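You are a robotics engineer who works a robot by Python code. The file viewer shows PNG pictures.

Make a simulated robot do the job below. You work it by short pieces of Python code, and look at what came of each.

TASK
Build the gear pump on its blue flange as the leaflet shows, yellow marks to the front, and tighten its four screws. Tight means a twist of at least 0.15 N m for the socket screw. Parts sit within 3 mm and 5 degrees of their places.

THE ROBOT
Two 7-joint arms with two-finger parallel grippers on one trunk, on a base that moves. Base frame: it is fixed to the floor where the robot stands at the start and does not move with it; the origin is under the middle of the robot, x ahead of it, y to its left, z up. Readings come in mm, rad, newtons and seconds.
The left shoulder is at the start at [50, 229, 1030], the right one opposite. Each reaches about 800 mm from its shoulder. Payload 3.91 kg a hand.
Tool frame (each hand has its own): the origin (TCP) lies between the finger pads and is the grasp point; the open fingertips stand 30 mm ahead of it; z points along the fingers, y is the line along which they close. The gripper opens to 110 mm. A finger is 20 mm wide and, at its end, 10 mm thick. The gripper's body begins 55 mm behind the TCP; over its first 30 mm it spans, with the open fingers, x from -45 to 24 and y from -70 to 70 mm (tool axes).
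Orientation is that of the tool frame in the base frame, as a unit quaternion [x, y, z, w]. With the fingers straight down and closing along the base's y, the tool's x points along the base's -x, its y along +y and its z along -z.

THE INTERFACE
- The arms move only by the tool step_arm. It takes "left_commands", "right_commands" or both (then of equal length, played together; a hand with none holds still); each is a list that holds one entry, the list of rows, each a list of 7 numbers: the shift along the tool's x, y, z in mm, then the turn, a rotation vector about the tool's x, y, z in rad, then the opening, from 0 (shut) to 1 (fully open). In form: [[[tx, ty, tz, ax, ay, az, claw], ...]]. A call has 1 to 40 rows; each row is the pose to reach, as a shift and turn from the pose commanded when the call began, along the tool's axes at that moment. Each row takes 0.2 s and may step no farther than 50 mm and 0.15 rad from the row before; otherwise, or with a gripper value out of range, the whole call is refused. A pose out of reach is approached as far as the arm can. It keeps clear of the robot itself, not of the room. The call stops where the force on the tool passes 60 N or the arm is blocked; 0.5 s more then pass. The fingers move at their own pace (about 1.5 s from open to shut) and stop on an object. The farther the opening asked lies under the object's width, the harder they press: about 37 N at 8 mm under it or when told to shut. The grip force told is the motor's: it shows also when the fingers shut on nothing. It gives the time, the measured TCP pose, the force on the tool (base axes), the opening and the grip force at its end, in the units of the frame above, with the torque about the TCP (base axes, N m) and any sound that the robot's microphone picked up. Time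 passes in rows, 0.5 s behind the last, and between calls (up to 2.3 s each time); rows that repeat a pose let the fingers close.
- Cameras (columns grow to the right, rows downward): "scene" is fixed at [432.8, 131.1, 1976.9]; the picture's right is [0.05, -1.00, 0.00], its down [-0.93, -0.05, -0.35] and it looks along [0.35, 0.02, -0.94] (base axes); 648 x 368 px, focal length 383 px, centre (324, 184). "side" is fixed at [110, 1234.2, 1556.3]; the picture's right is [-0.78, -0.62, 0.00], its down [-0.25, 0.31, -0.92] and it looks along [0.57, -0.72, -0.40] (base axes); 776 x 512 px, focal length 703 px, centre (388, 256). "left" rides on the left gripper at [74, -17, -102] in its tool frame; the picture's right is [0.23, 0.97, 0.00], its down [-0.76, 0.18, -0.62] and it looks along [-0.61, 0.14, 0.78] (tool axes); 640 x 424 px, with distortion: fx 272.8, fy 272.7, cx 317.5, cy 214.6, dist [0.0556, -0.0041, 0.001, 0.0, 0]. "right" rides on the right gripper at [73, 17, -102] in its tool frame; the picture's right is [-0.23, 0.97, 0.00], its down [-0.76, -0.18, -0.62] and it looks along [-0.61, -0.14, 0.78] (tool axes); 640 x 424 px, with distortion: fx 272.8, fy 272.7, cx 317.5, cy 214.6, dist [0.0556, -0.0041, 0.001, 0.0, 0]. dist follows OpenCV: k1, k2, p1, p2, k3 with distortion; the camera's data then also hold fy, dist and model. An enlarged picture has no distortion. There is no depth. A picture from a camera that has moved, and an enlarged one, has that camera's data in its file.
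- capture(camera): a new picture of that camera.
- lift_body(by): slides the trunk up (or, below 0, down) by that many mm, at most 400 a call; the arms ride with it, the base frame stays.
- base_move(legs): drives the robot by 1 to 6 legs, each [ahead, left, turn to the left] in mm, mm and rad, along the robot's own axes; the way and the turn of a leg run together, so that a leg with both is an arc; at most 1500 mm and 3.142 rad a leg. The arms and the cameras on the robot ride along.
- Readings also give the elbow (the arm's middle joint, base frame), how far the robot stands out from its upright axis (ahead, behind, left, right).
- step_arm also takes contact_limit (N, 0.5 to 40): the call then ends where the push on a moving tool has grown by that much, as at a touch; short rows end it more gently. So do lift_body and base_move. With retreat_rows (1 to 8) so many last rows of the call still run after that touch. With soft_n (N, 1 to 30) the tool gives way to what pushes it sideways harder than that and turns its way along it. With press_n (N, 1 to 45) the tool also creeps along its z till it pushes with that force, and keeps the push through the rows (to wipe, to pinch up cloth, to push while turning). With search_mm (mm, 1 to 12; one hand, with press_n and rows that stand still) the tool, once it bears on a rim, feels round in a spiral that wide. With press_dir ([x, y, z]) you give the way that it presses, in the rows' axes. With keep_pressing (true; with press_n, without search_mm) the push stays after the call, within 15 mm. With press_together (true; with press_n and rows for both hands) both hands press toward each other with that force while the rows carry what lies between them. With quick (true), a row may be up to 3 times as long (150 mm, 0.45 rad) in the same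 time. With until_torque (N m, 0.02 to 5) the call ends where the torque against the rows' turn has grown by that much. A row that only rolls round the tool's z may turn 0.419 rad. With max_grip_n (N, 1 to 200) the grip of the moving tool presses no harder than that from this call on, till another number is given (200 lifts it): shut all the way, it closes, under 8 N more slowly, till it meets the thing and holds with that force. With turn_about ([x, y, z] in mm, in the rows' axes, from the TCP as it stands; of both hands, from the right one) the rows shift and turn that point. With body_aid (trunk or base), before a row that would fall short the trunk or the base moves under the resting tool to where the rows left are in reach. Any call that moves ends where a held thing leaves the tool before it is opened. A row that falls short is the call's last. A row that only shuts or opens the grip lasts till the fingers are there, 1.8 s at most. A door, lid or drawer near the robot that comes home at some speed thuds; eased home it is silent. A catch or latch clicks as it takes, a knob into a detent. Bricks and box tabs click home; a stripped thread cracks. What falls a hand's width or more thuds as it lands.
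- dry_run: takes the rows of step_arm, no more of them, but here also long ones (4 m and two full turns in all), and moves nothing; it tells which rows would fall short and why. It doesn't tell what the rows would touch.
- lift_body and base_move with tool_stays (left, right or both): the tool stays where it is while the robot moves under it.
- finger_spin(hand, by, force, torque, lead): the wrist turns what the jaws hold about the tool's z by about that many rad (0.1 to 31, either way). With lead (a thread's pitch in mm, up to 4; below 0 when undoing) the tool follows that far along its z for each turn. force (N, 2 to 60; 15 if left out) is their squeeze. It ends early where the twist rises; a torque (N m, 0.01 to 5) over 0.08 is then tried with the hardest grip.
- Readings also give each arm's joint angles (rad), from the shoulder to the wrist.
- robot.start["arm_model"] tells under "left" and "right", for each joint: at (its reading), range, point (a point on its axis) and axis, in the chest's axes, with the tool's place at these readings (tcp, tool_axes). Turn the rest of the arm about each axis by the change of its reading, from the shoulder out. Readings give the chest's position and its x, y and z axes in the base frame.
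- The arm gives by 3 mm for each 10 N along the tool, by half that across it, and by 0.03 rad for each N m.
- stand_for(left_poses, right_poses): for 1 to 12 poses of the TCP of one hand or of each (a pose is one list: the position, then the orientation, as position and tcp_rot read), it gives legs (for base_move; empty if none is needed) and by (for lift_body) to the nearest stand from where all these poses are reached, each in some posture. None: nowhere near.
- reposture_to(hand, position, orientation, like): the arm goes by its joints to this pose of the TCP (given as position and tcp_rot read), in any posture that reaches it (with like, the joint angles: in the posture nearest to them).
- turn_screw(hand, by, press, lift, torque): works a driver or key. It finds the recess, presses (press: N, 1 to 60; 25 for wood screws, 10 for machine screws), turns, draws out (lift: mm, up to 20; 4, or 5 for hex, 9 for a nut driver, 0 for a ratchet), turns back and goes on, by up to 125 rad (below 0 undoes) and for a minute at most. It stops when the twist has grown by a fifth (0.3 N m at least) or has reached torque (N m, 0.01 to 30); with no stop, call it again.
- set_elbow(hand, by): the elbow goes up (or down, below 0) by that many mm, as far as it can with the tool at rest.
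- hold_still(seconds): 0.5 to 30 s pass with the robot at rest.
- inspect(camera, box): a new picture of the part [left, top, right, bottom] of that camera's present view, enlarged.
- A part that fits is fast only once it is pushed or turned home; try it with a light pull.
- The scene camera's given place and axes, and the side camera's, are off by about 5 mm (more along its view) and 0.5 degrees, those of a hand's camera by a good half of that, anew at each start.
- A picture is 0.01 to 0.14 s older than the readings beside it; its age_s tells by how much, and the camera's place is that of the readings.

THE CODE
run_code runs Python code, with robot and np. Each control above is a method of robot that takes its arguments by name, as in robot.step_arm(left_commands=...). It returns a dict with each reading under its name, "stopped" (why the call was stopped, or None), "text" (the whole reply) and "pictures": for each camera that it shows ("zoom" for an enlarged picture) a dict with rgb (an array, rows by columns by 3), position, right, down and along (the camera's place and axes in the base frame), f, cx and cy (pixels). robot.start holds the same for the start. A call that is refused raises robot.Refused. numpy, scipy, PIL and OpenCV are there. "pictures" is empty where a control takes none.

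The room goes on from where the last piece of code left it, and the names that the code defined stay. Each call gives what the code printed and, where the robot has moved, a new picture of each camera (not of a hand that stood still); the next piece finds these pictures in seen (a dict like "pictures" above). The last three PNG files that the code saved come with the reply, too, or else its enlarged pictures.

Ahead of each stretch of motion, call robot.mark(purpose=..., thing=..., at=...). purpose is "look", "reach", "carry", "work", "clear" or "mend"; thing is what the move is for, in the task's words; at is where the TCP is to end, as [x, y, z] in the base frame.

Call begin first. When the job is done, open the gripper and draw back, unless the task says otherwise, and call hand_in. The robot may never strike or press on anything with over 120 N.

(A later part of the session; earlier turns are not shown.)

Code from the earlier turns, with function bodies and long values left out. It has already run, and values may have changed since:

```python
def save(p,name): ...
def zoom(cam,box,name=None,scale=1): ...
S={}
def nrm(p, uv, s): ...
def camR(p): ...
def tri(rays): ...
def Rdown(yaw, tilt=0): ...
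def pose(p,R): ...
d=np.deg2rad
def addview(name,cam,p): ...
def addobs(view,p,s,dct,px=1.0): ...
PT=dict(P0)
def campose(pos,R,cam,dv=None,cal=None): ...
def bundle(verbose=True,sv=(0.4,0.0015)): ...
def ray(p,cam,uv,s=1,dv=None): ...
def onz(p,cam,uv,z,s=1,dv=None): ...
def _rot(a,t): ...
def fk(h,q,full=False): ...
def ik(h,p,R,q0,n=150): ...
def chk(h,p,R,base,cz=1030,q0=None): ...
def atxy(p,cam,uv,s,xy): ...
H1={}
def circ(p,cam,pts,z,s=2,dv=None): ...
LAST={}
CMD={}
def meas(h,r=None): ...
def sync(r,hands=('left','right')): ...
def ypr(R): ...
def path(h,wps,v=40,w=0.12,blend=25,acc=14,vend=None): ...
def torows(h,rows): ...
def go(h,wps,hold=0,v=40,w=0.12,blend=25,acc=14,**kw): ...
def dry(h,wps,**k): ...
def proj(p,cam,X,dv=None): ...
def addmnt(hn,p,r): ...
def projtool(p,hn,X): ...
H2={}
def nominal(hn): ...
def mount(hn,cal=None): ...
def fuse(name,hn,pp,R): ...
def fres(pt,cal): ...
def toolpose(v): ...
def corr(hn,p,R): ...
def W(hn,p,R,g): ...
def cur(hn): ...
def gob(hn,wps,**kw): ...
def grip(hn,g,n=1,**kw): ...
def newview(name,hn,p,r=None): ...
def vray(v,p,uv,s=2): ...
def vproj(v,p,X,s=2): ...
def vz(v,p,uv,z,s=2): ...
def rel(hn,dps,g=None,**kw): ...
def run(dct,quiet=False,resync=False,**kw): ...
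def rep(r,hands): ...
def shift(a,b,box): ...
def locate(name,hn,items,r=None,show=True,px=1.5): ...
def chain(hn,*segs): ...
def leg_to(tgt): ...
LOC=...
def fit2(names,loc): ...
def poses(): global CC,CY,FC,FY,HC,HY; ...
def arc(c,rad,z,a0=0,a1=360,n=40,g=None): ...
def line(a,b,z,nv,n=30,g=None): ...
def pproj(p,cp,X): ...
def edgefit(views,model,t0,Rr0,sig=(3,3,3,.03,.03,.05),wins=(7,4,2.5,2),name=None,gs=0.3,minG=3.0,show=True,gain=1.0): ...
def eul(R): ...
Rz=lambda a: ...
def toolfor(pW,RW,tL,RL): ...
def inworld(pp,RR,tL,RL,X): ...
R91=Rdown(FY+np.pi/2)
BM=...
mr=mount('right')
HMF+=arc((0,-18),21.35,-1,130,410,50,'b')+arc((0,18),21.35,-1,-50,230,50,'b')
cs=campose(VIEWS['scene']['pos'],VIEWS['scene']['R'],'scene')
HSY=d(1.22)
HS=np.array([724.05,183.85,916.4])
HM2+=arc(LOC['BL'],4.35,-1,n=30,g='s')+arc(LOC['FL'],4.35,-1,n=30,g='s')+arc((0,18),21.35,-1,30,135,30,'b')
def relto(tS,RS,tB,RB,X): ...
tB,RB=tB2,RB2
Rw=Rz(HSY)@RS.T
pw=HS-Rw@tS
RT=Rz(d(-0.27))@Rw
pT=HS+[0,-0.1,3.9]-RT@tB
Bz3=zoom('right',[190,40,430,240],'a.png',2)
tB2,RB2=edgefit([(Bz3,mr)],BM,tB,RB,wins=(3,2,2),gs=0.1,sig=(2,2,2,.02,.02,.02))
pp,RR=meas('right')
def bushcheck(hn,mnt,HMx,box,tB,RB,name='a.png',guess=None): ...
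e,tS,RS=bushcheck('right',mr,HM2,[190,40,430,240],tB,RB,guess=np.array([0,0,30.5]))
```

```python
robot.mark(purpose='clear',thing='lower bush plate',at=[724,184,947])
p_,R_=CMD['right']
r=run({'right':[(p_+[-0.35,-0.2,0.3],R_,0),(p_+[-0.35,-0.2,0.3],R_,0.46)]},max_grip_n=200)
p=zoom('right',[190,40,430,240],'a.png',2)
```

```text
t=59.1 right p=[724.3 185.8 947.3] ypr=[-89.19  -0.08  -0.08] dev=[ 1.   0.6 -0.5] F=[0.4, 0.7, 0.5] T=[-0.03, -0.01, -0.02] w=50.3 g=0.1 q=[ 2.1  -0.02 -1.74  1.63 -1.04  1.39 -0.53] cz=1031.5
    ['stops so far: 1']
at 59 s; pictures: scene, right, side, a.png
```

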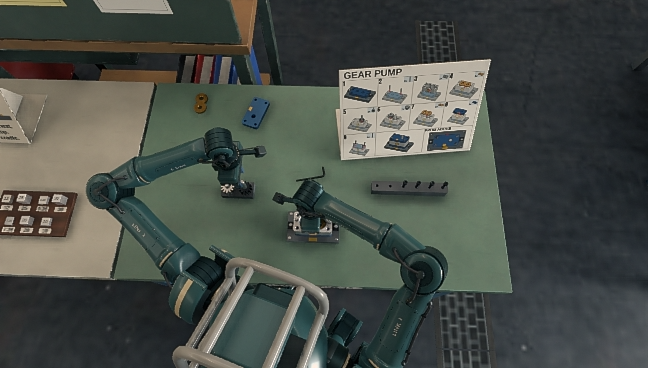

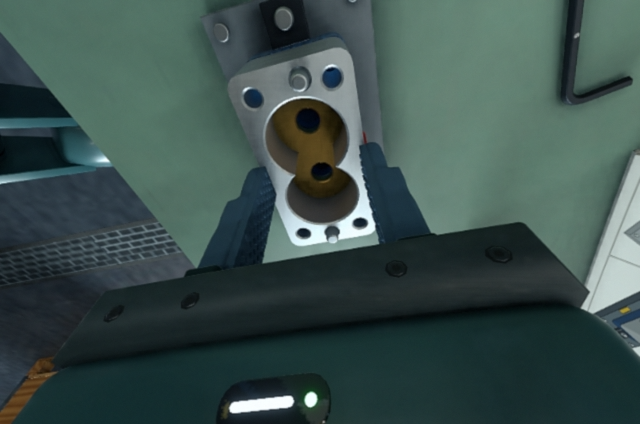

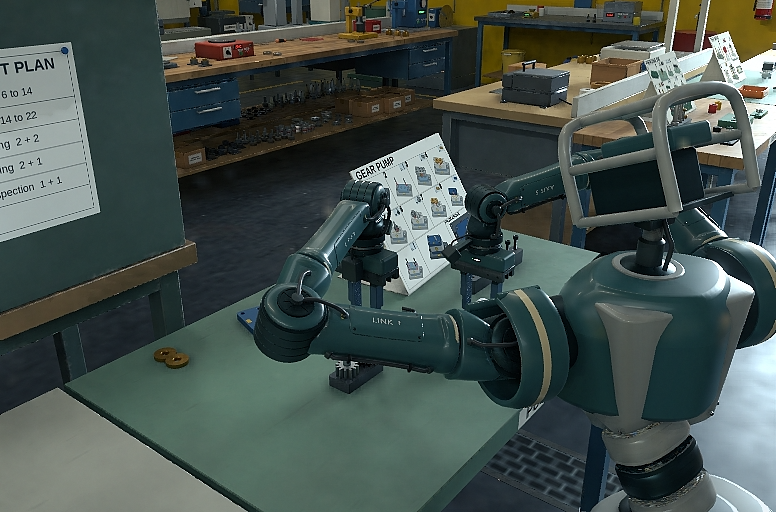

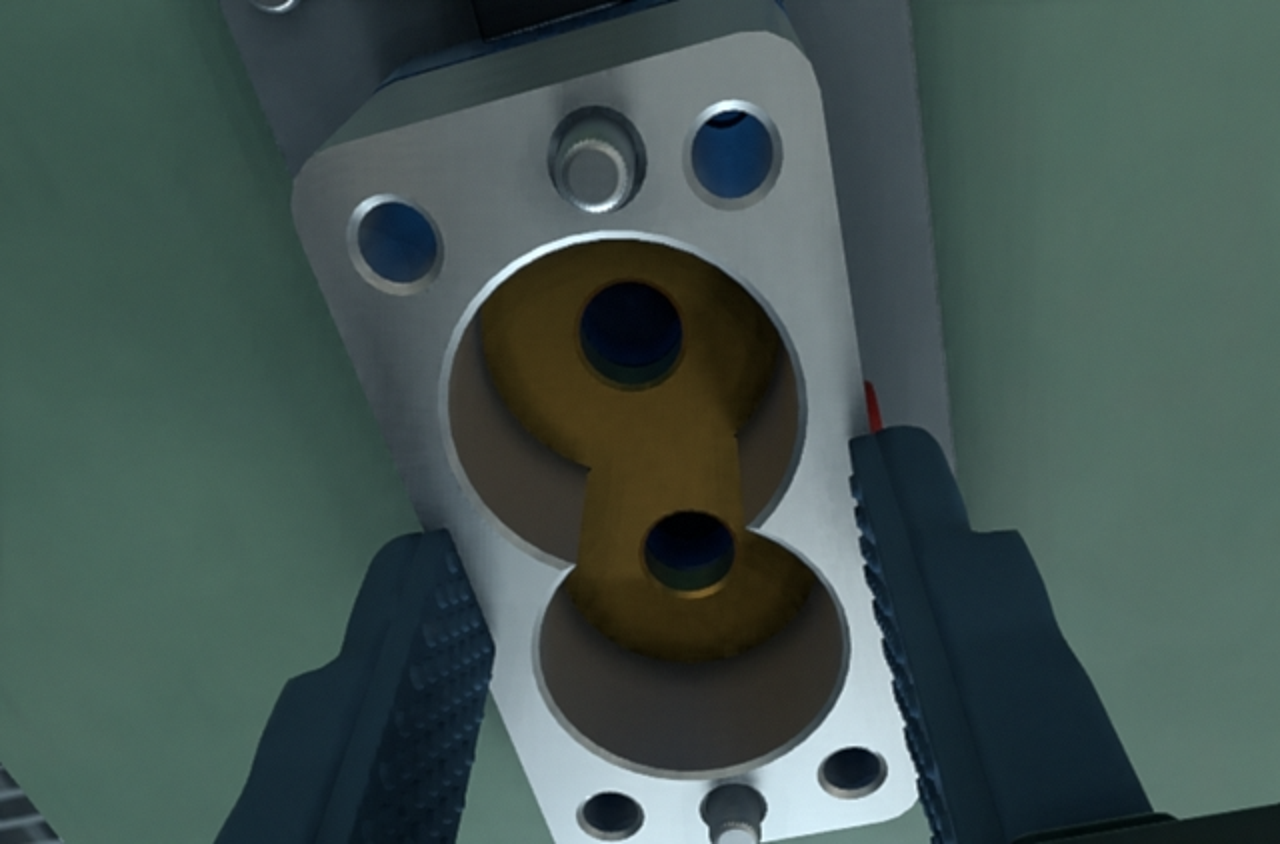

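```python
pp,RR=meas('right')
tS,RS=edgefit([(p,mr)],HMF,tS,RS,wins=(4,3,2,2),gs=0.05,sig=(2,2,2,.004,.004,.01))
def inH(p,mnt,tS,RS,uv,z=None,xy=None):
    o=RS.T@(mnt[0]-tS);dd=RS.T@mnt[1]@np.r_[nrm(p,uv,2),1]
    return o+dd*((z-o[2])/dd[2] if z is not None else ((np.array(xy)-o[:2])@dd[:2])/(dd[:2]@dd[:2]))
print('bush holes',inH(p,mr,tS,RS,(631,334),xy=(0,18)),inH(p,mr,tS,RS,(689,554),xy=(0,-18)))
TI=[(798,321),(897,313),(981,366),(1023,460),(1015,570),(958,660),(874,714),(782,719),(704,674),(658,588),(660,478),(712,384)]
TD=[(330,203),(426,197),(516,252),(567,350),(566,459),(518,556),(436,613),(345,617),(260,570),(208,480),(200,368),(242,265)]
print('idler top',tri([vray('L2',H2['gear'],(897,313)),vray('L1',H1['gear'],(871,451))]),tri([vray('L2',H2['gear'],(1015,570)),vray('side',S['gear'],(377,577),1.6)]))
def teeth(v,p,T,z):
    X=np.array([vz(v,p,uv,z) for uv in T]);c=X.mean(0);a=np.arctan2(X[:,1]-c[1],X[:,0]-c[0])
    return c,np.linalg.norm(X-c,axis=1).mean(),np.rad2deg(np.angle(np.exp(12j*a).mean())/12)
for z in(887,889,891): print(z,teeth('L2',H2['gear'],TI,z),teeth('L2',H2['gear'],TD,z))
print(PT['idl'],PT['drv'])
for nm,uv,k in[('idl gear top',(391,528),'idl'),('drv gear top',(544,427),'drv')]:
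    o,dd=vray('side',S['gear'],uv,1.6);t=((PT[k][:2]-o[:2])@dd[:2])/(dd[:2]@dd[:2]);print(nm,o+t*dd)
o,dd=vray('side',S['gear'],(378,657),1.6);q=vz('L2',H2['gear'],(1015,570),889);t=((q[:2]-o[:2])@dd[:2])/(dd[:2]@dd[:2]);print('tooth foot',o+t*dd)
```

```text
edges 310 median px 0.02 inl 0.98 {'b': -0.04, 'l': 0.04, 's': -0.04, 'w': 0.02}
bush holes [  0.104  17.963 -30.466] [  0.11  -18.024 -29.393]
idler top (array([808.208, 452.013, 889.651]), [np.float64(0.04463694503909486), np.float64(0.04463694503897194)]) (array([824.286, 470.434, 889.315]), [np.float64(5.37577784016415), np.float64(5.375777840164433)])
887 (array([829.263, 453.144, 887.   ]), np.float64(20.802134653360337), np.float64(1.0101886620566385)) (array([830.214, 400.823, 887.   ]), np.float64(20.713355662642886), np.float64(0.8182458483755773))
889 (array([828.988, 452.749, 889.   ]), np.float64(20.690066834810995), np.float64(1.0101886620566547)) (array([829.933, 400.711, 889.   ]), np.float64(20.601766125192515), np.float64(0.8182458483755454))
891 (array([828.712, 452.355, 891.   ]), np.float64(20.577999016261668), np.float64(1.0101886620566192)) (array([829.652, 400.598, 891.   ]), np.float64(20.490176587742134), np.float64(0.8182458483755857))
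[828.938 452.715 905.495] [830.016 400.634 933.454]
idl gear top [829.055 452.822 889.283]
drv gear top [830.15  400.749 889.323]
tooth foot [821.186 466.624 866.966]
at 59 s; pictures: none, as the robot has not moved
```

```python
Gz=zoom('left',[230,50,410,200])
rr0=LAST['r']
pp,RR=locate('L6','left',[(Gz,{'drv':(614,567),'idl':(534,802)})],px=2.5);corr('left',pp,RR)
pw=HS-(Rz(HSY)@RS.T)@tS;corr('right',pw,Rz(HSY)@RS.T)
robot.mark(purpose='reach',thing='drive gear',at=[830,400.6,941.5])
p_,R_=cur('right')
rr_=chain('right',([(p_+[0,0,36],R_,0.46),([700,100,1005],Rdown(d(-70)),0.4),([670,-80,1010],Rdown(d(-30)),0.25)],dict(blend=16)))
rl=chain('left',([([830.0,400.65,965],R91,0.26),([830.0,400.65,941.5],R91,0.22)],dict(blend=6,v=10,acc=5)))
r=run({'left':rl,'right':rr_})
Gz=zoom('left',[230,90,410,230],'a.png',2)
sc=zoom('scene',[270,196,370,253],'b.png',2)
```

```text
L6 tool [828.53 400.2  990.93] [91.71  0.36 -0.  ] dv [-0.13  0.06  0.15] [0.01 0.01 0.01] res px {'drv': [-0.3, -1.2], 'idl': [0.7, 1.9]}
t=62.0 left p=[830.1 399.1 940.8] ypr=[91.13  0.08  0.08] dev=[ 0.1 -1.5 -0.7] F=[-0.8, -0.4, 1.0] T=[0.01, -0.03, 0.02] w=24.1 g=0.1 q=[ 2.45  1.37 -2.16  2.18 -1.28  1.7  -0.27] cz=1033.3
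t=62.0 right p=[ 670.5  -78.2 1010.7] ypr=[-30.02   0.11  -0.03] dev=[0.5 1.8 0.7] F=[0.1, 0.4, -0.1] T=[-0.02, 0.02, 0.0] w=27.8 g=0.0 q=[ 2.02  0.72 -1.6   1.79 -1.18  1.76 -2.  ] cz=1033.3
    ['stops so far: 1']
at 62 s; pictures: scene, right, left, side, a.png, b.png
```

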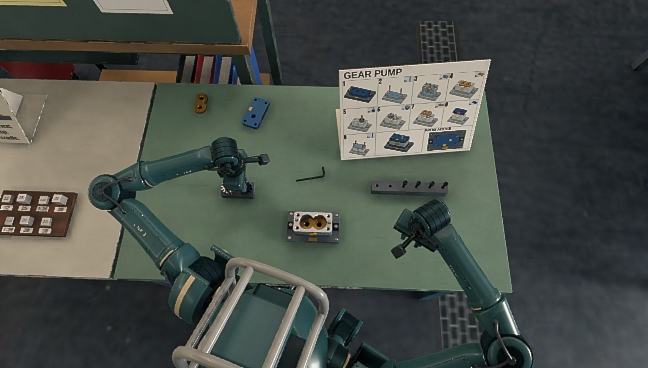

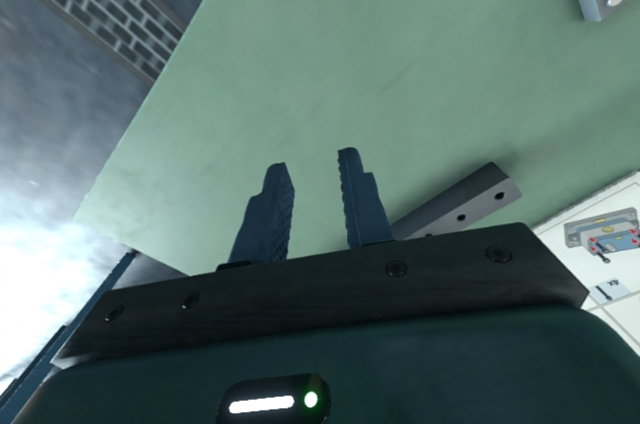

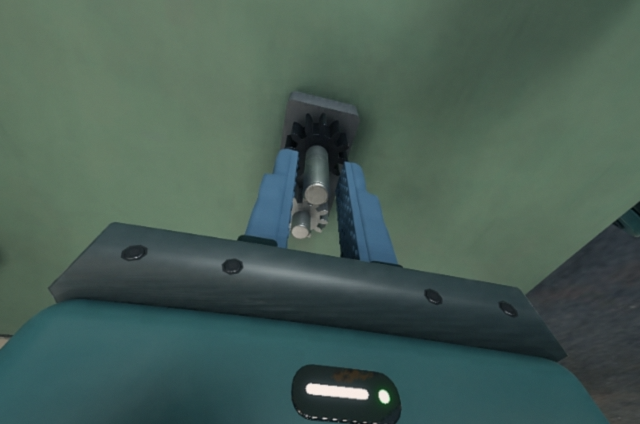

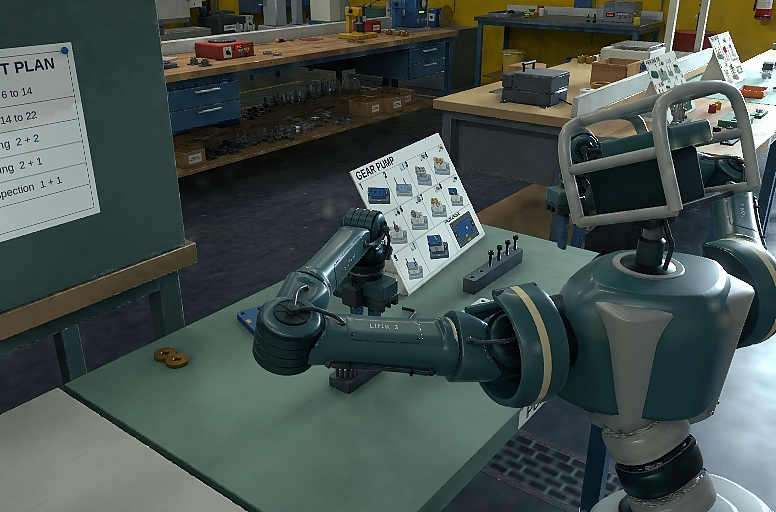

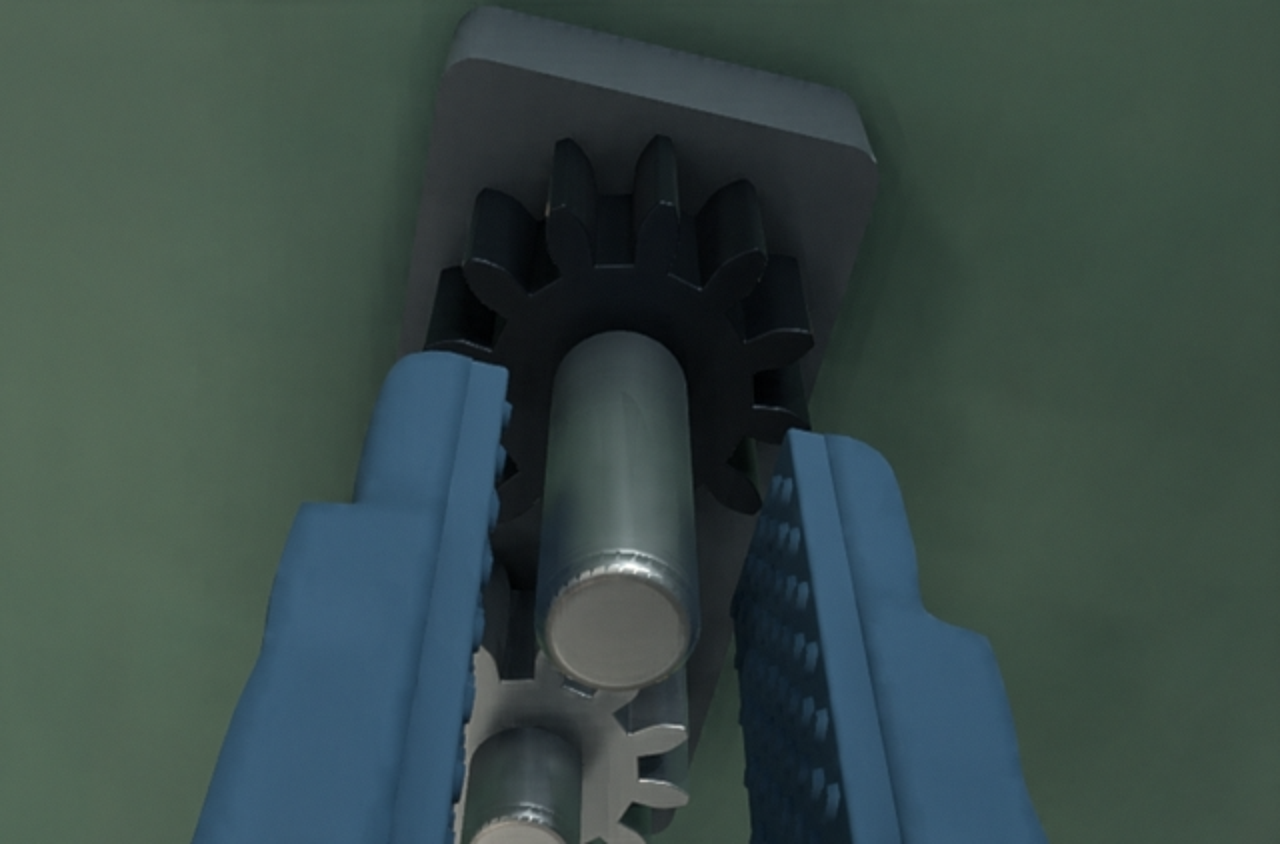

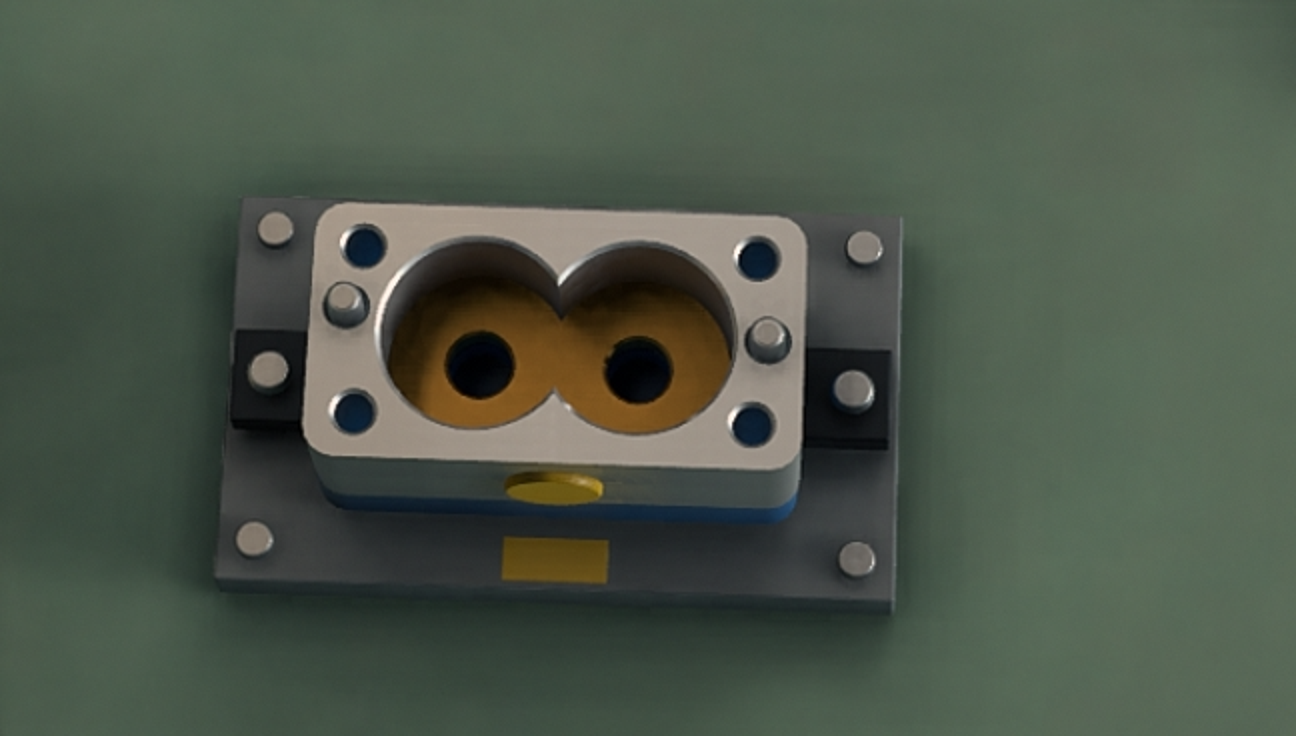

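```python
HS_,RHS=edgefit([(sc,cs)],HMF,HS,Rz(HSY),sig=(1,1,.05,.001,.001,.02),wins=(2,1.5,1.5));print(HS_,eul(RHS));HS=HS_;HSY=d(eul(RHS)[0])
pp,RR=locate('L7','left',[(Gz,{'drv':(615,630)})],px=2.5);corr('left',pp,RR)
off=RR.T@(PT['drv']-pp);print(off)
dl=RR@np.r_[off[:2],0]
p_,R_=CMD['left']
r=run({'left':[(p_+dl,R_,0.17),(p_+dl,R_,0.0)]})
Gg=zoom('left',[230,90,410,230],'a.png',2);rGg=r
```

```text
edges 368 median px 0.31 inl 0.88 {'b': 0.75, 'l': 0.17, 's': 0.47, 'w': 0.14}
[724.091 183.951 916.401] [ 1.18 -0.01 -0.01]
L7 tool [829.29 400.1  941.12] [91.19  0.04  0.07] dv [-0.45  0.21  0.21] [0. 0. 0.] res px {'drv': [0.6, 0.5]}
[-0.524 -0.743  7.661]
t=62.9 left p=[830.3 400.2 941.8] ypr=[91.13  0.08  0.08] dev=[ 0.3 -0.4  0.7] F=[-0.7, 0.2, 0.9] T=[-0.05, -0.05, -0.02] w=13.5 g=37.2 q=[ 2.44  1.37 -2.16  2.18 -1.28  1.7  -0.27] cz=1033.3
    ['stops so far: 1']
at 63 s; pictures: scene, left, side, a.png
```

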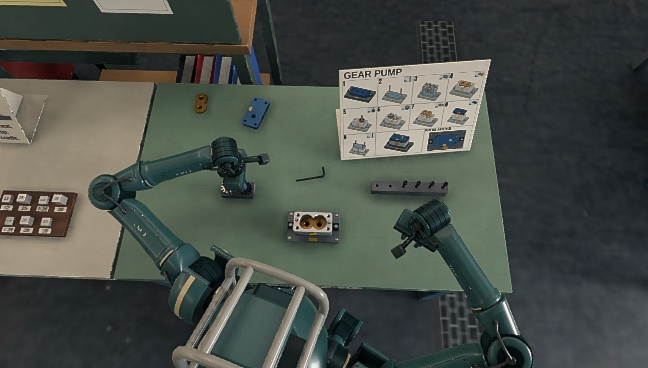

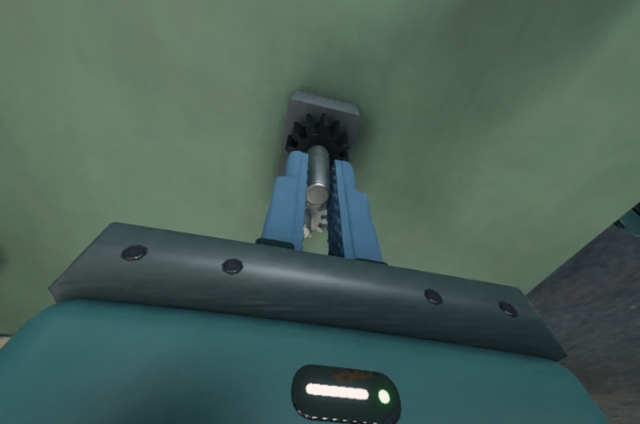

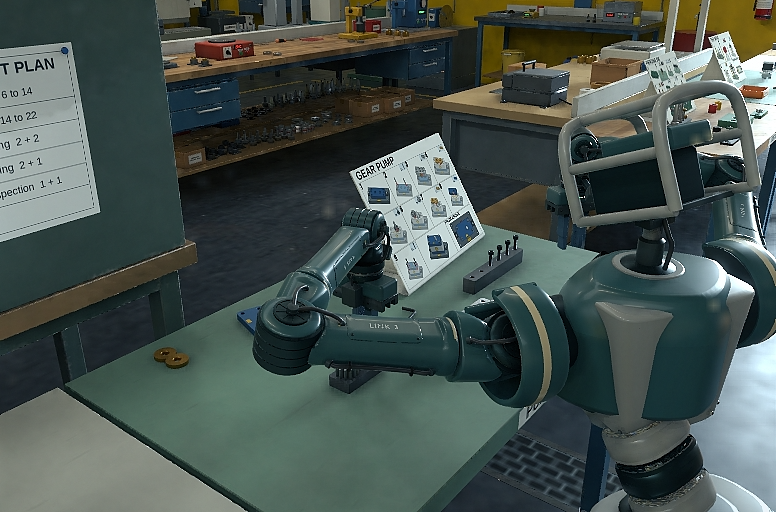

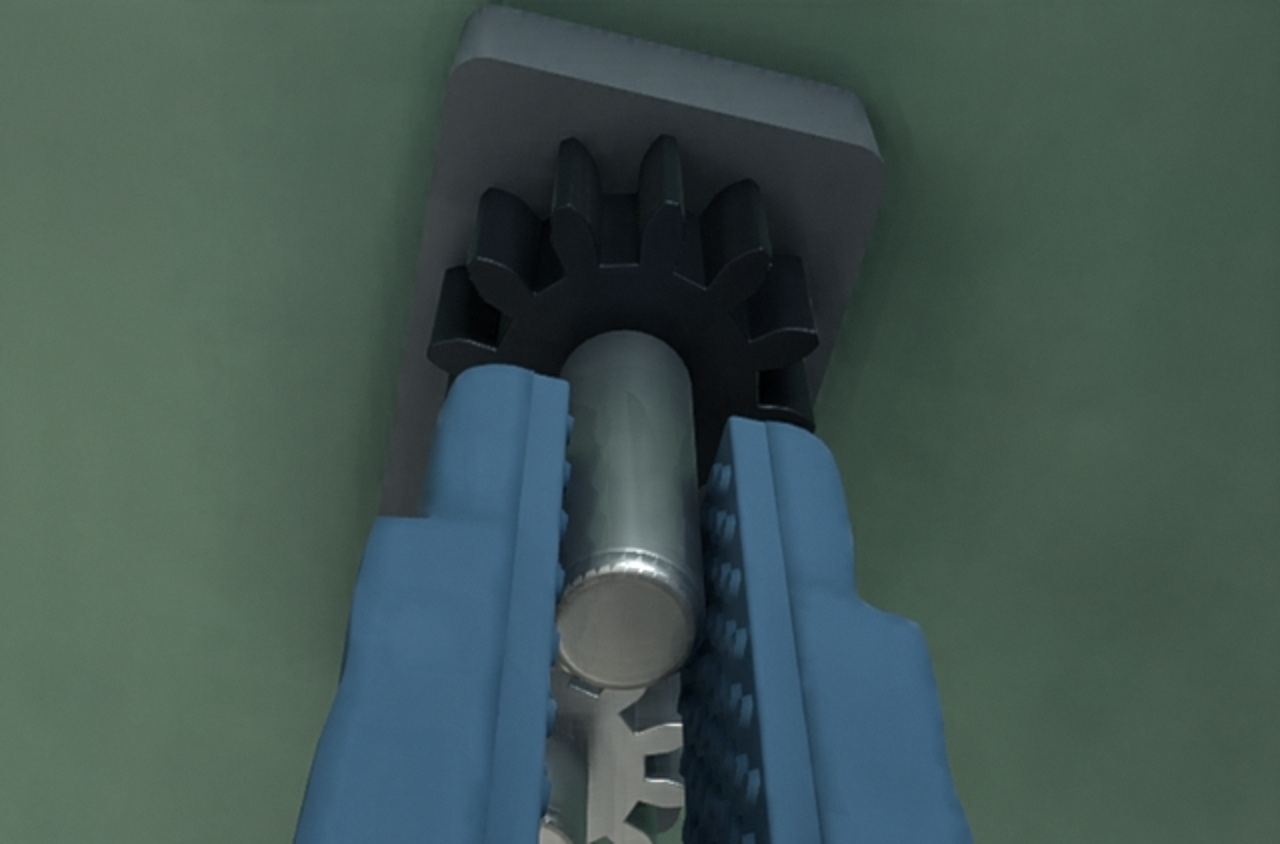

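```python
def tray(hn,p,uv):
    o,R=mount(hn);return o,R@np.r_[nrm(p,uv,2),1]
def tz(hn,p,uv,z):
    o,dd=tray(hn,p,uv);return o+dd*(z-o[2])/dd[2]
print(tz('left',Gg,(624,629),7.8))
TT=[(431,356),(473,260),(560,206),(672,202),(766,250),(817,337)];TB=[(448,268),(493,188),(569,138),(668,135),(752,180)]
def cfit(X):
    A=np.c_[2*X[:,:2],np.ones(len(X))];c=np.linalg.lstsq(A,(X[:,:2]**2).sum(1),rcond=None)[0];return c[:2].round(2),np.sqrt(c[2]+c[0]**2+c[1]**2).round(2)
print(cfit(np.array([tz('left',Gg,u,51.9) for u in TT])),cfit(np.array([tz('left',Gg,u,73.9) for u in TB])))
BR_=HS+Rz(HSY)@[0,-18,0];BL_=HS+Rz(HSY)@[0,18,0]
robot.mark(purpose='carry',thing='drive gear',at=[float(BR_[0]),float(BR_[1]),961.5])
p_,R_=cur('left')
zh=916.4+4+73.9
rows=chain('left',([(p_+[0,0,22],R_,0)],dict(v=10,acc=6)),([(p_+[0,0,50],R_,0),([790,315,1022],R91,0),([BR_[0],BR_[1],1024],R91,0),([BR_[0],BR_[1],zh],R91,0)],dict(blend=12,v=34,acc=11)))
print(robot.dry_run(left_commands=[torows('left',rows)])['text'])
r=run({'left':rows+[rows[-1]]*2})
G1=zoom('left',[210,40,440,220],'a.png',2)
G2=zoom('left',[230,90,410,230],'b.png',2)
```

```text
[-0.308 -0.075  7.8  ]
(array([-0.34, -0.12]), np.float64(20.31)) (array([-1.58,  0.14]), np.float64(20.64))
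every row is in reach
t=66.8 left p=[726.  166.1 996. ] ypr=[91.13  0.08  0.08] dev=[1.5 0.1 1.7] F=[-0.6, 0.5, -2.5] T=[-0.02, 0.02, 0.02] w=13.4 g=36.9 q=[ 2.38  0.48 -1.95  1.96 -0.9   1.38  0.22] cz=1031.4
    ['stops so far: 1']
at 67 s; pictures: scene, left, side, a.png, b.png
```

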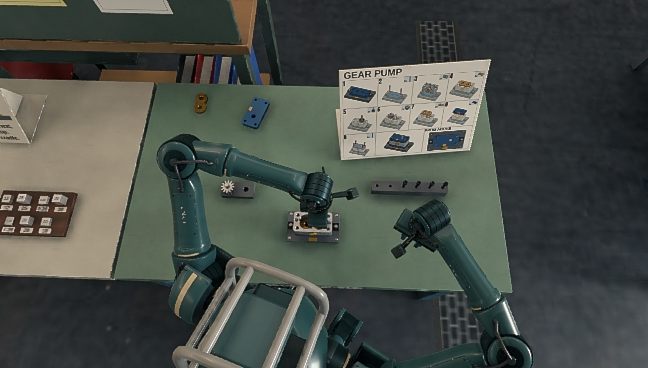

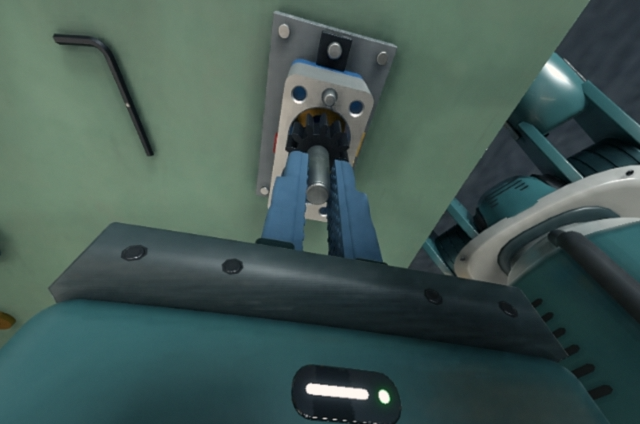

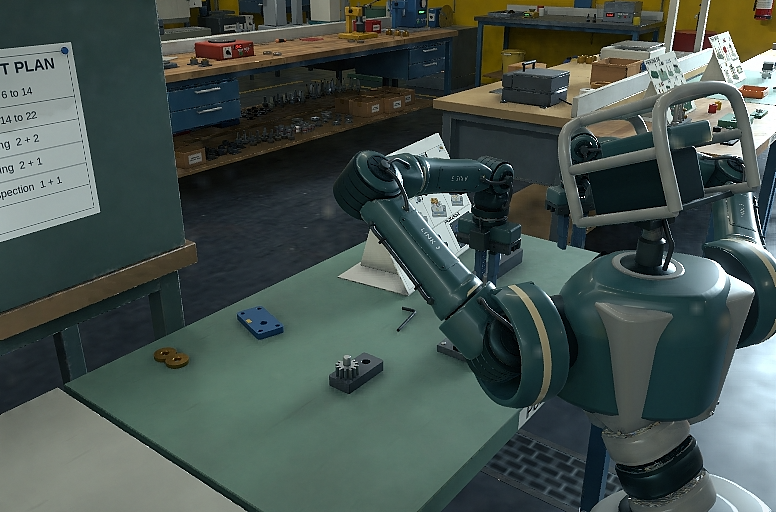

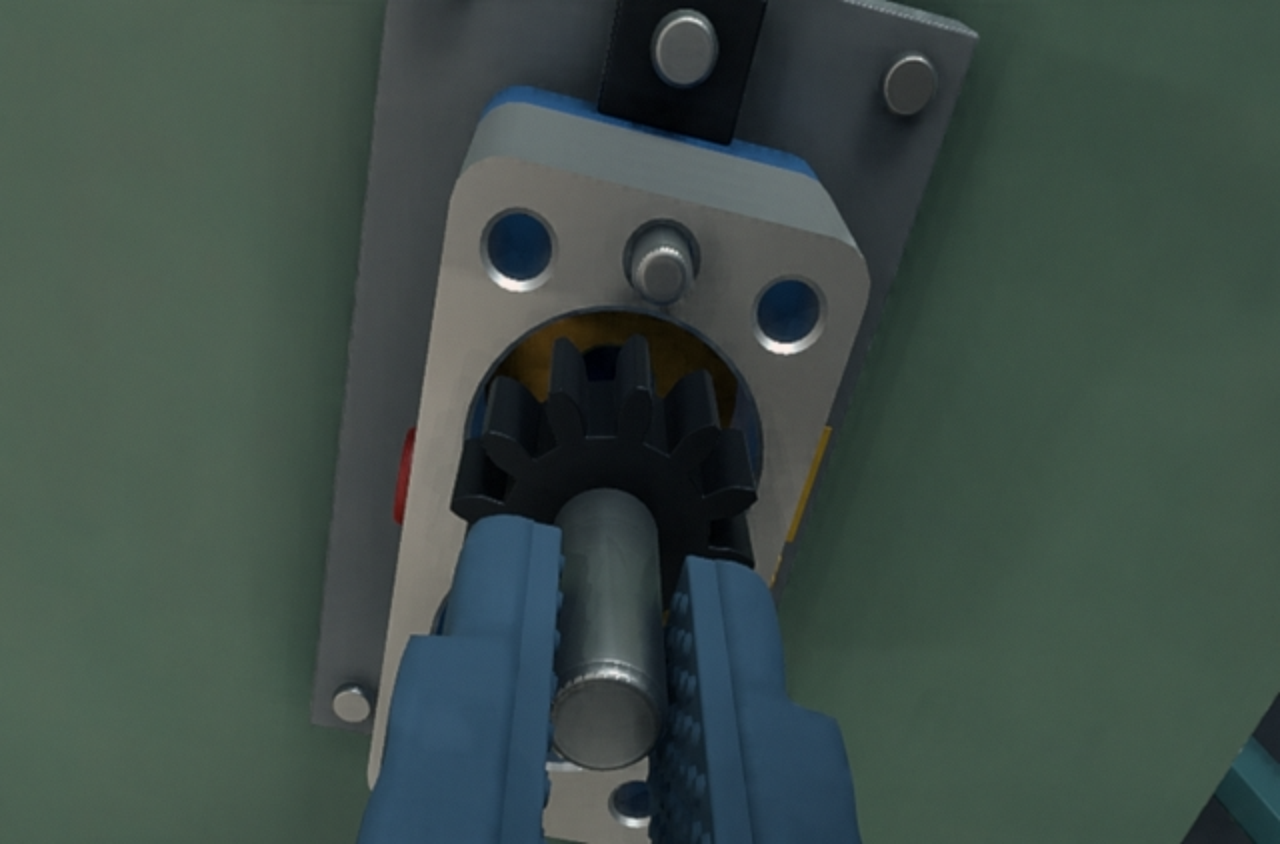

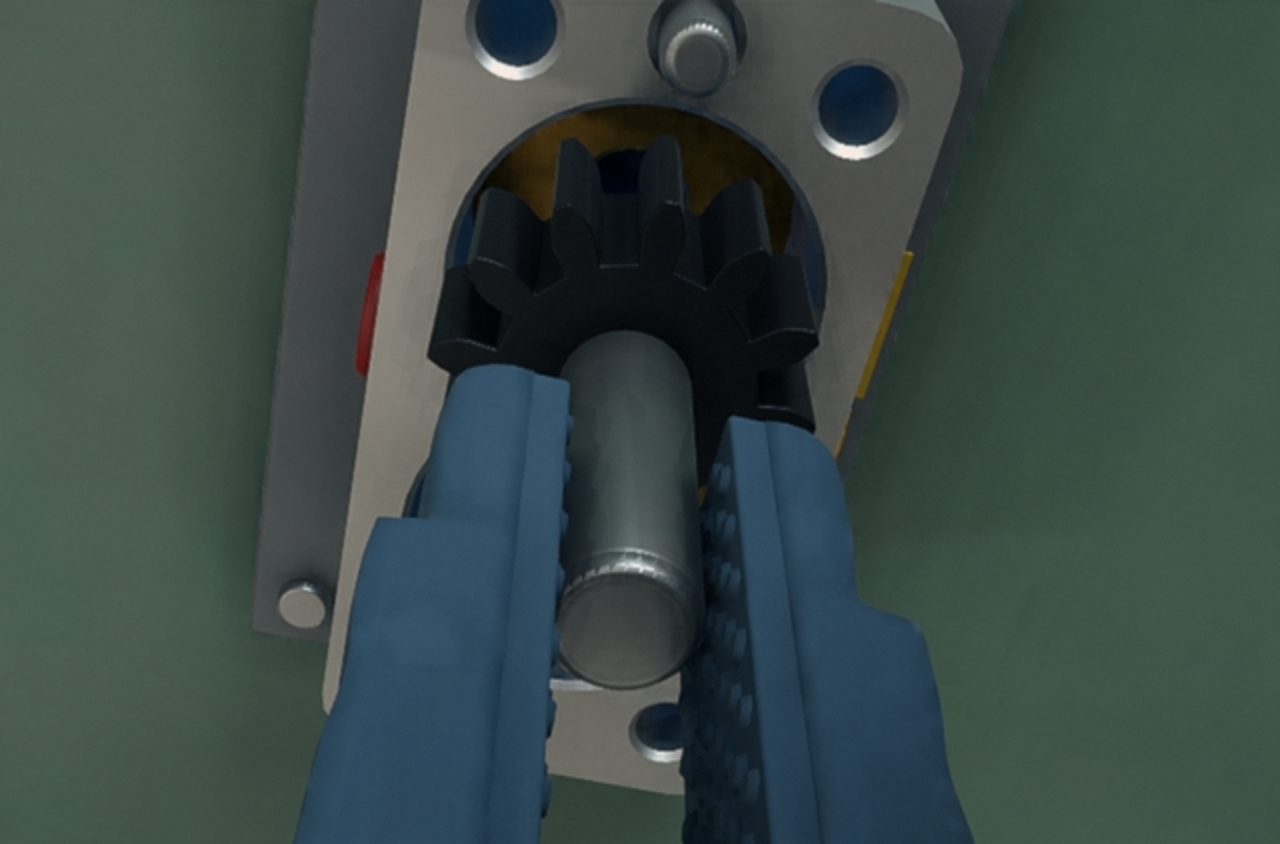

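```python
HM3=line((29,-46),(29,8),0,(1,0),40,'w')+line((29,8),(29,44),0,(1,0),20,'w')+line((-29,-46),(-29,2),0,(-1,0),40,'w')+line((-20,-55),(20,-55),0,(0,-1),30,'l')+line((-18,55),(-4,55),0,(0,1),12,'l')
HM3+=arc(LOC['BR'],4.33,-1,n=30,g='s')+arc(LOC['FR'],4.33,-1,n=30,g='s')+arc((0,-18),21.33,-1,225,320,30,'b')
def seeH(hn,pics,model,name=None,guess=None,wins=(7,4,3,2,2),z=0):
    pp,RR=meas(hn)
    tS,RS=edgefit([(p,mount(hn)) for p in pics],model,RR.T@(HS+[0,0,z]-pp) if guess is None else guess,RR.T@Rz(HSY),wins=wins,gs=0.05,sig=(2,2,2,.003,.003,.01),name=name)
    Rw=Rz(HSY)@RS.T;pw=HS+[0,0,z]-Rw@tS;print('tool by housing',pw.round(2),ypr(Rw).round(2),'reading',pp);return pw,Rw
pw,Rw=seeH('left',[G1],HM3,'f')
gb=pw+Rw@[-0.33,-0.1,72.5];print('gear bottom - bore',gb-BR_)
print([(z,cfit(np.array([tz('left',Gg,u,z) for u in TB]))) for z in (71,72,73)])
```

```text
edges 208 median px 0.01 inl 0.99 {'b': -0.01, 'l': -0.03, 's': -0.03, 'w': 0.03}
tool by housing [725.58 165.15 994.97] [91.23  0.11  0.07] reading [726.  166.1 996. ]
gear bottom - bore [ 1.128 -0.612  6.065]
[(71, (array([-0.34, -0.14]), np.float64(20.31))), (72, (array([-0.77, -0.04]), np.float64(20.42))), (73, (array([-1.19,  0.05]), np.float64(20.54)))]
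at 67 s; pictures: f0.png
```

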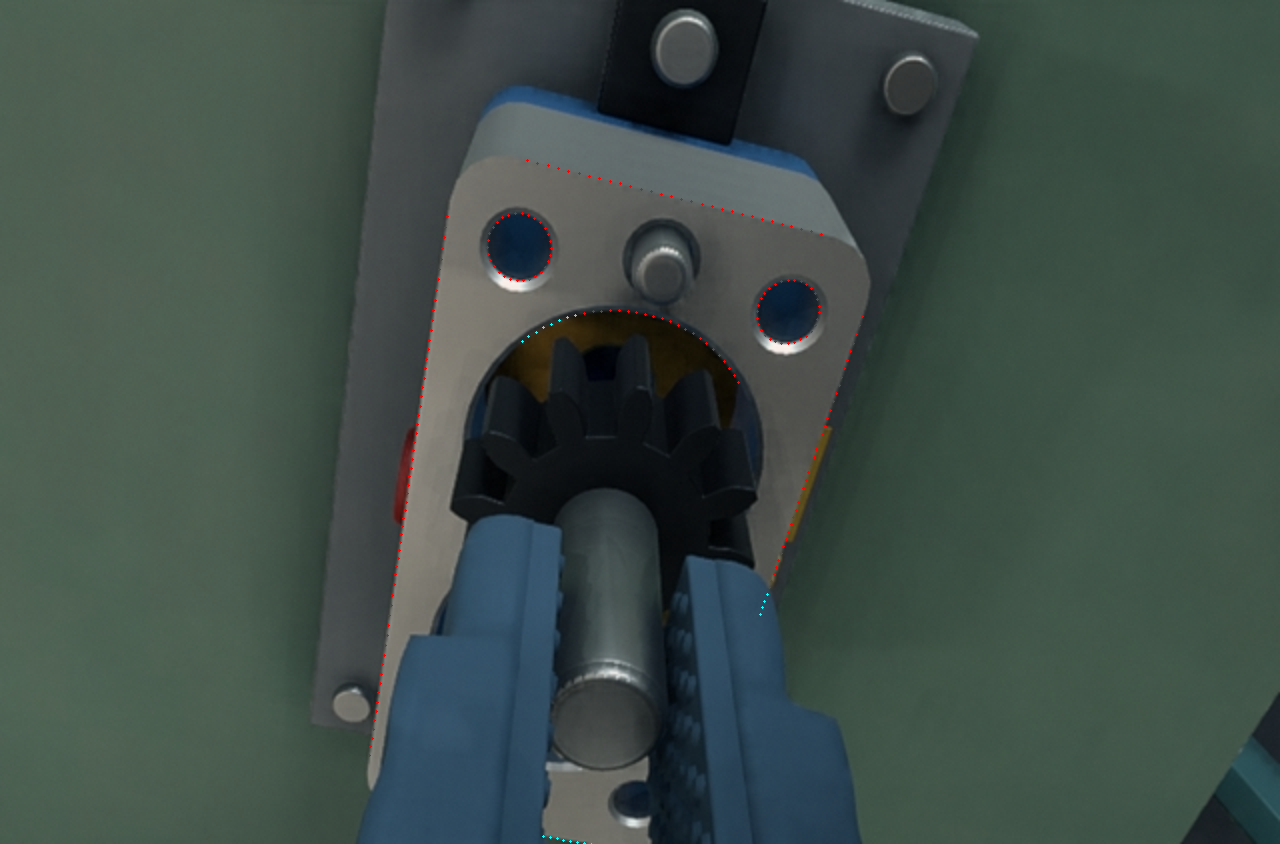

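```python
corr('left',pw,Rw)
r=rel('left',[[-1.0,0.55,-5]],v=3,acc=3,hold=1)
G1=zoom('left',[210,40,440,220])
pw,Rw=seeH('left',[G1],HM3)
gb=pw+Rw@[-0.33,-0.1,71.5];print('gear bottom - bore',gb-BR_)
```

```text
t=67.7 left p=[724.9 166.  991.3] ypr=[91.13  0.08  0.08] dev=[0.3 0.3 1.3] F=[0.6, 0.5, -2.0] T=[0.01, 0.01, 0.0] w=13.4 g=37.1 q=[ 2.37  0.49 -1.95  1.98 -0.9   1.37  0.23] cz=1031.4
    ['stops so far: 1']
edges 204 median px 0.02 inl 0.98 {'b': -0.02, 'l': -0.03, 's': -0.02, 'w': 0.03}
tool by housing [725.09 166.18 990.61] [91.25  0.1   0.09] reading [724.9 166.  991.3]
gear bottom - bore [0.62  0.434 2.706]
at 68 s; pictures: scene, left, side, 157_zoom.png
```

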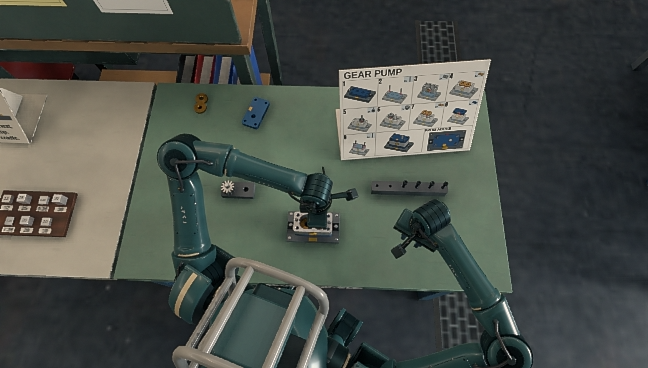

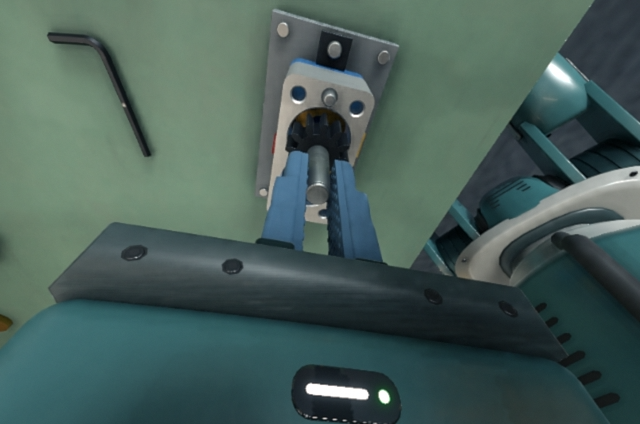

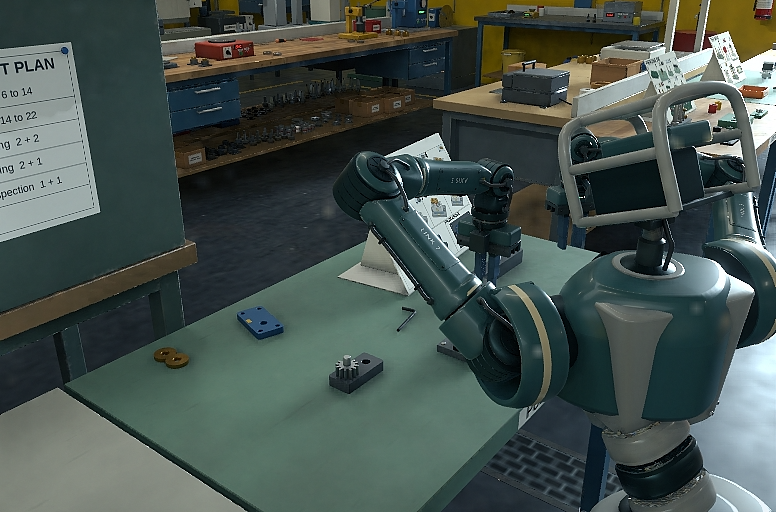

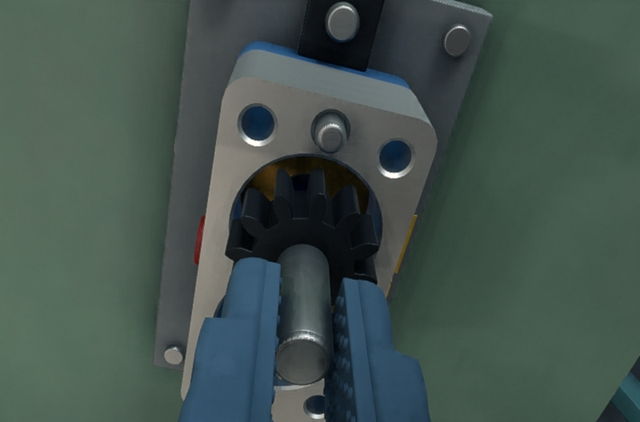

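```python
corr('left',pw,Rw)
r=rel('left',[[-0.5,-0.25,-2.5],[-0.5,-0.25,-34]],v=4,acc=3,blend=1,contact_limit=8)
G1=zoom('left',[200,30,450,230],'a.png',2)
pw,Rw=seeH('left',[G1],HM3)
print('gear top z',(pw+Rw@[-0.33,-0.1,51.9]).round(2),BR_)
```

```text
t=70.5 left p=[723.6 165.3 961. ] ypr=[91.13  0.08  0.08] dev=[-1.  -0.6  0. ] F=[0.2, 1.1, -2.5] T=[-0.01, 0.0, 0.0] w=13.4 g=37.1 q=[ 2.34  0.48 -2.    2.02 -0.95  1.29  0.25] cz=1030.6
    ['stops so far: 1', "stopped in row 10 (left hand): the force on the tool changed by as much as was asked; the commanded pose now lies on the row's line, as far along as the tool got"]
edges 214 median px 0.02 inl 1.0 {'b': -0.03, 'l': -0.02, 's': -0.03, 'w': 0.02}
tool by housing [724.21 165.78 959.78] [91.23  0.09  0.07] reading [723.6 165.3 961. ]
gear top z [724.24 166.03 907.88] [724.462 165.954 916.401]
at 71 s; pictures: scene, left, side, a.png
```

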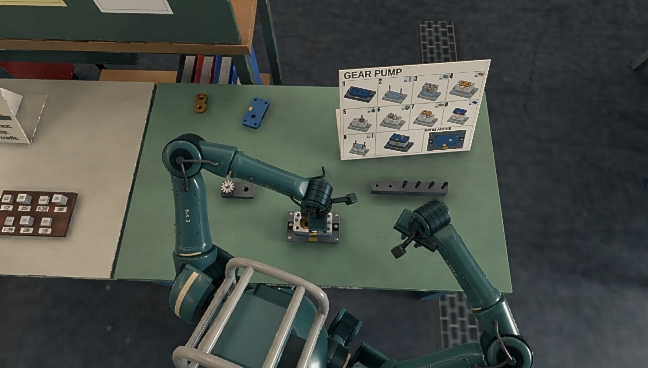

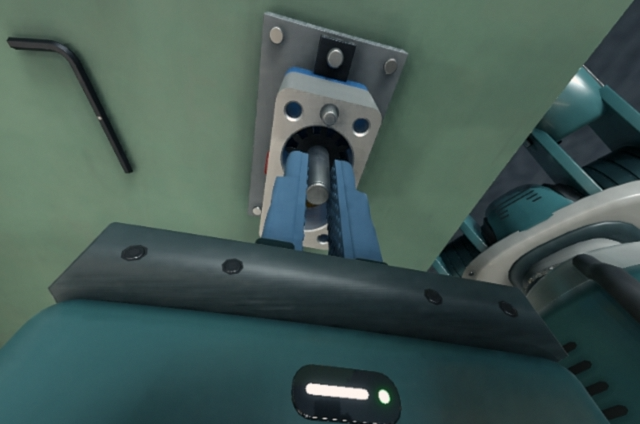

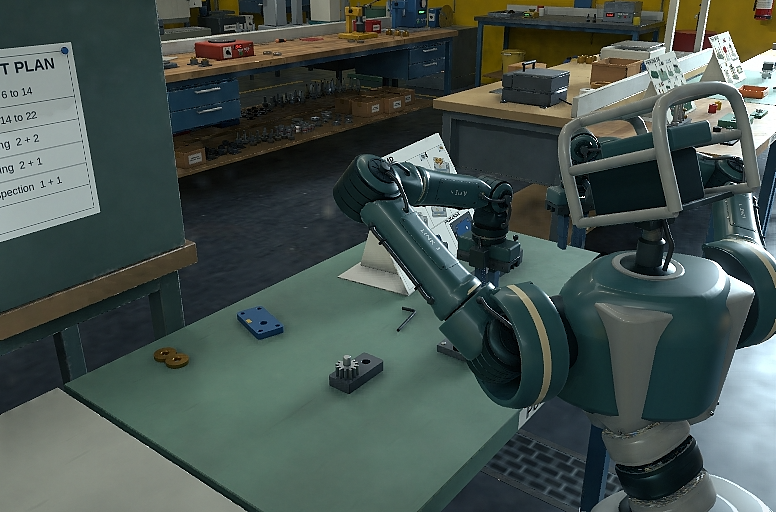

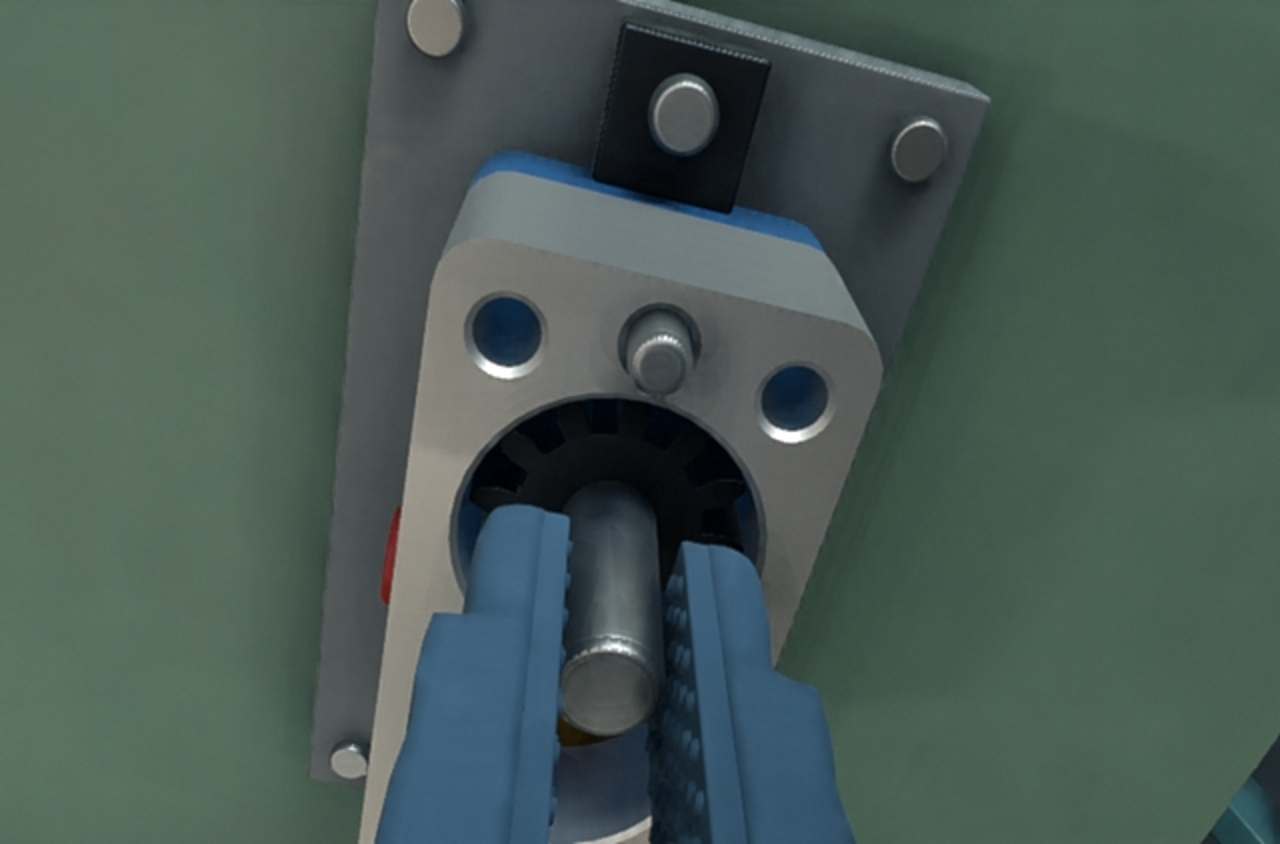

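```python
corr('left',pw,Rw)
robot.mark(purpose='clear',thing='drive gear',at=[724.4,166,1000])
r=grip('left',0.24,quiet=True)
R106=Rdown(FY+d(105))
robot.mark(purpose='reach',thing='idler gear',at=[828.9,452.7,927.5])
p_,R_=cur('left')
wps=[(p_+[0,0,45],R_,0.24),([828.9,452.7,975],R106,0.24),([828.9,452.7,927.5],R106,0.23)]
dry('left',[W('left',*x) for x in wps],blend=14)
r=gob('left',wps,blend=14,hold=1)
Iz=zoom('left',[230,90,410,230],'a.png',2)
sc=zoom('scene',[278,200,350,241],'b.png',2)
```

```text
13 every row is in reach
t=74.3 left p=[827.7 452.7 927.4] ypr=[105.69  -0.14  -0.18] dev=[-1.2 -0.  -0.1] F=[-0.5, 0.2, 0.8] T=[0.01, 0.0, 0.01] w=26.1 g=0.0 q=[ 2.49  1.59 -2.16  2.22 -1.38  1.84 -0.14] cz=1030.7
    ['stops so far: 1']
at 74 s; pictures: scene, left, side, a.png, b.png
```

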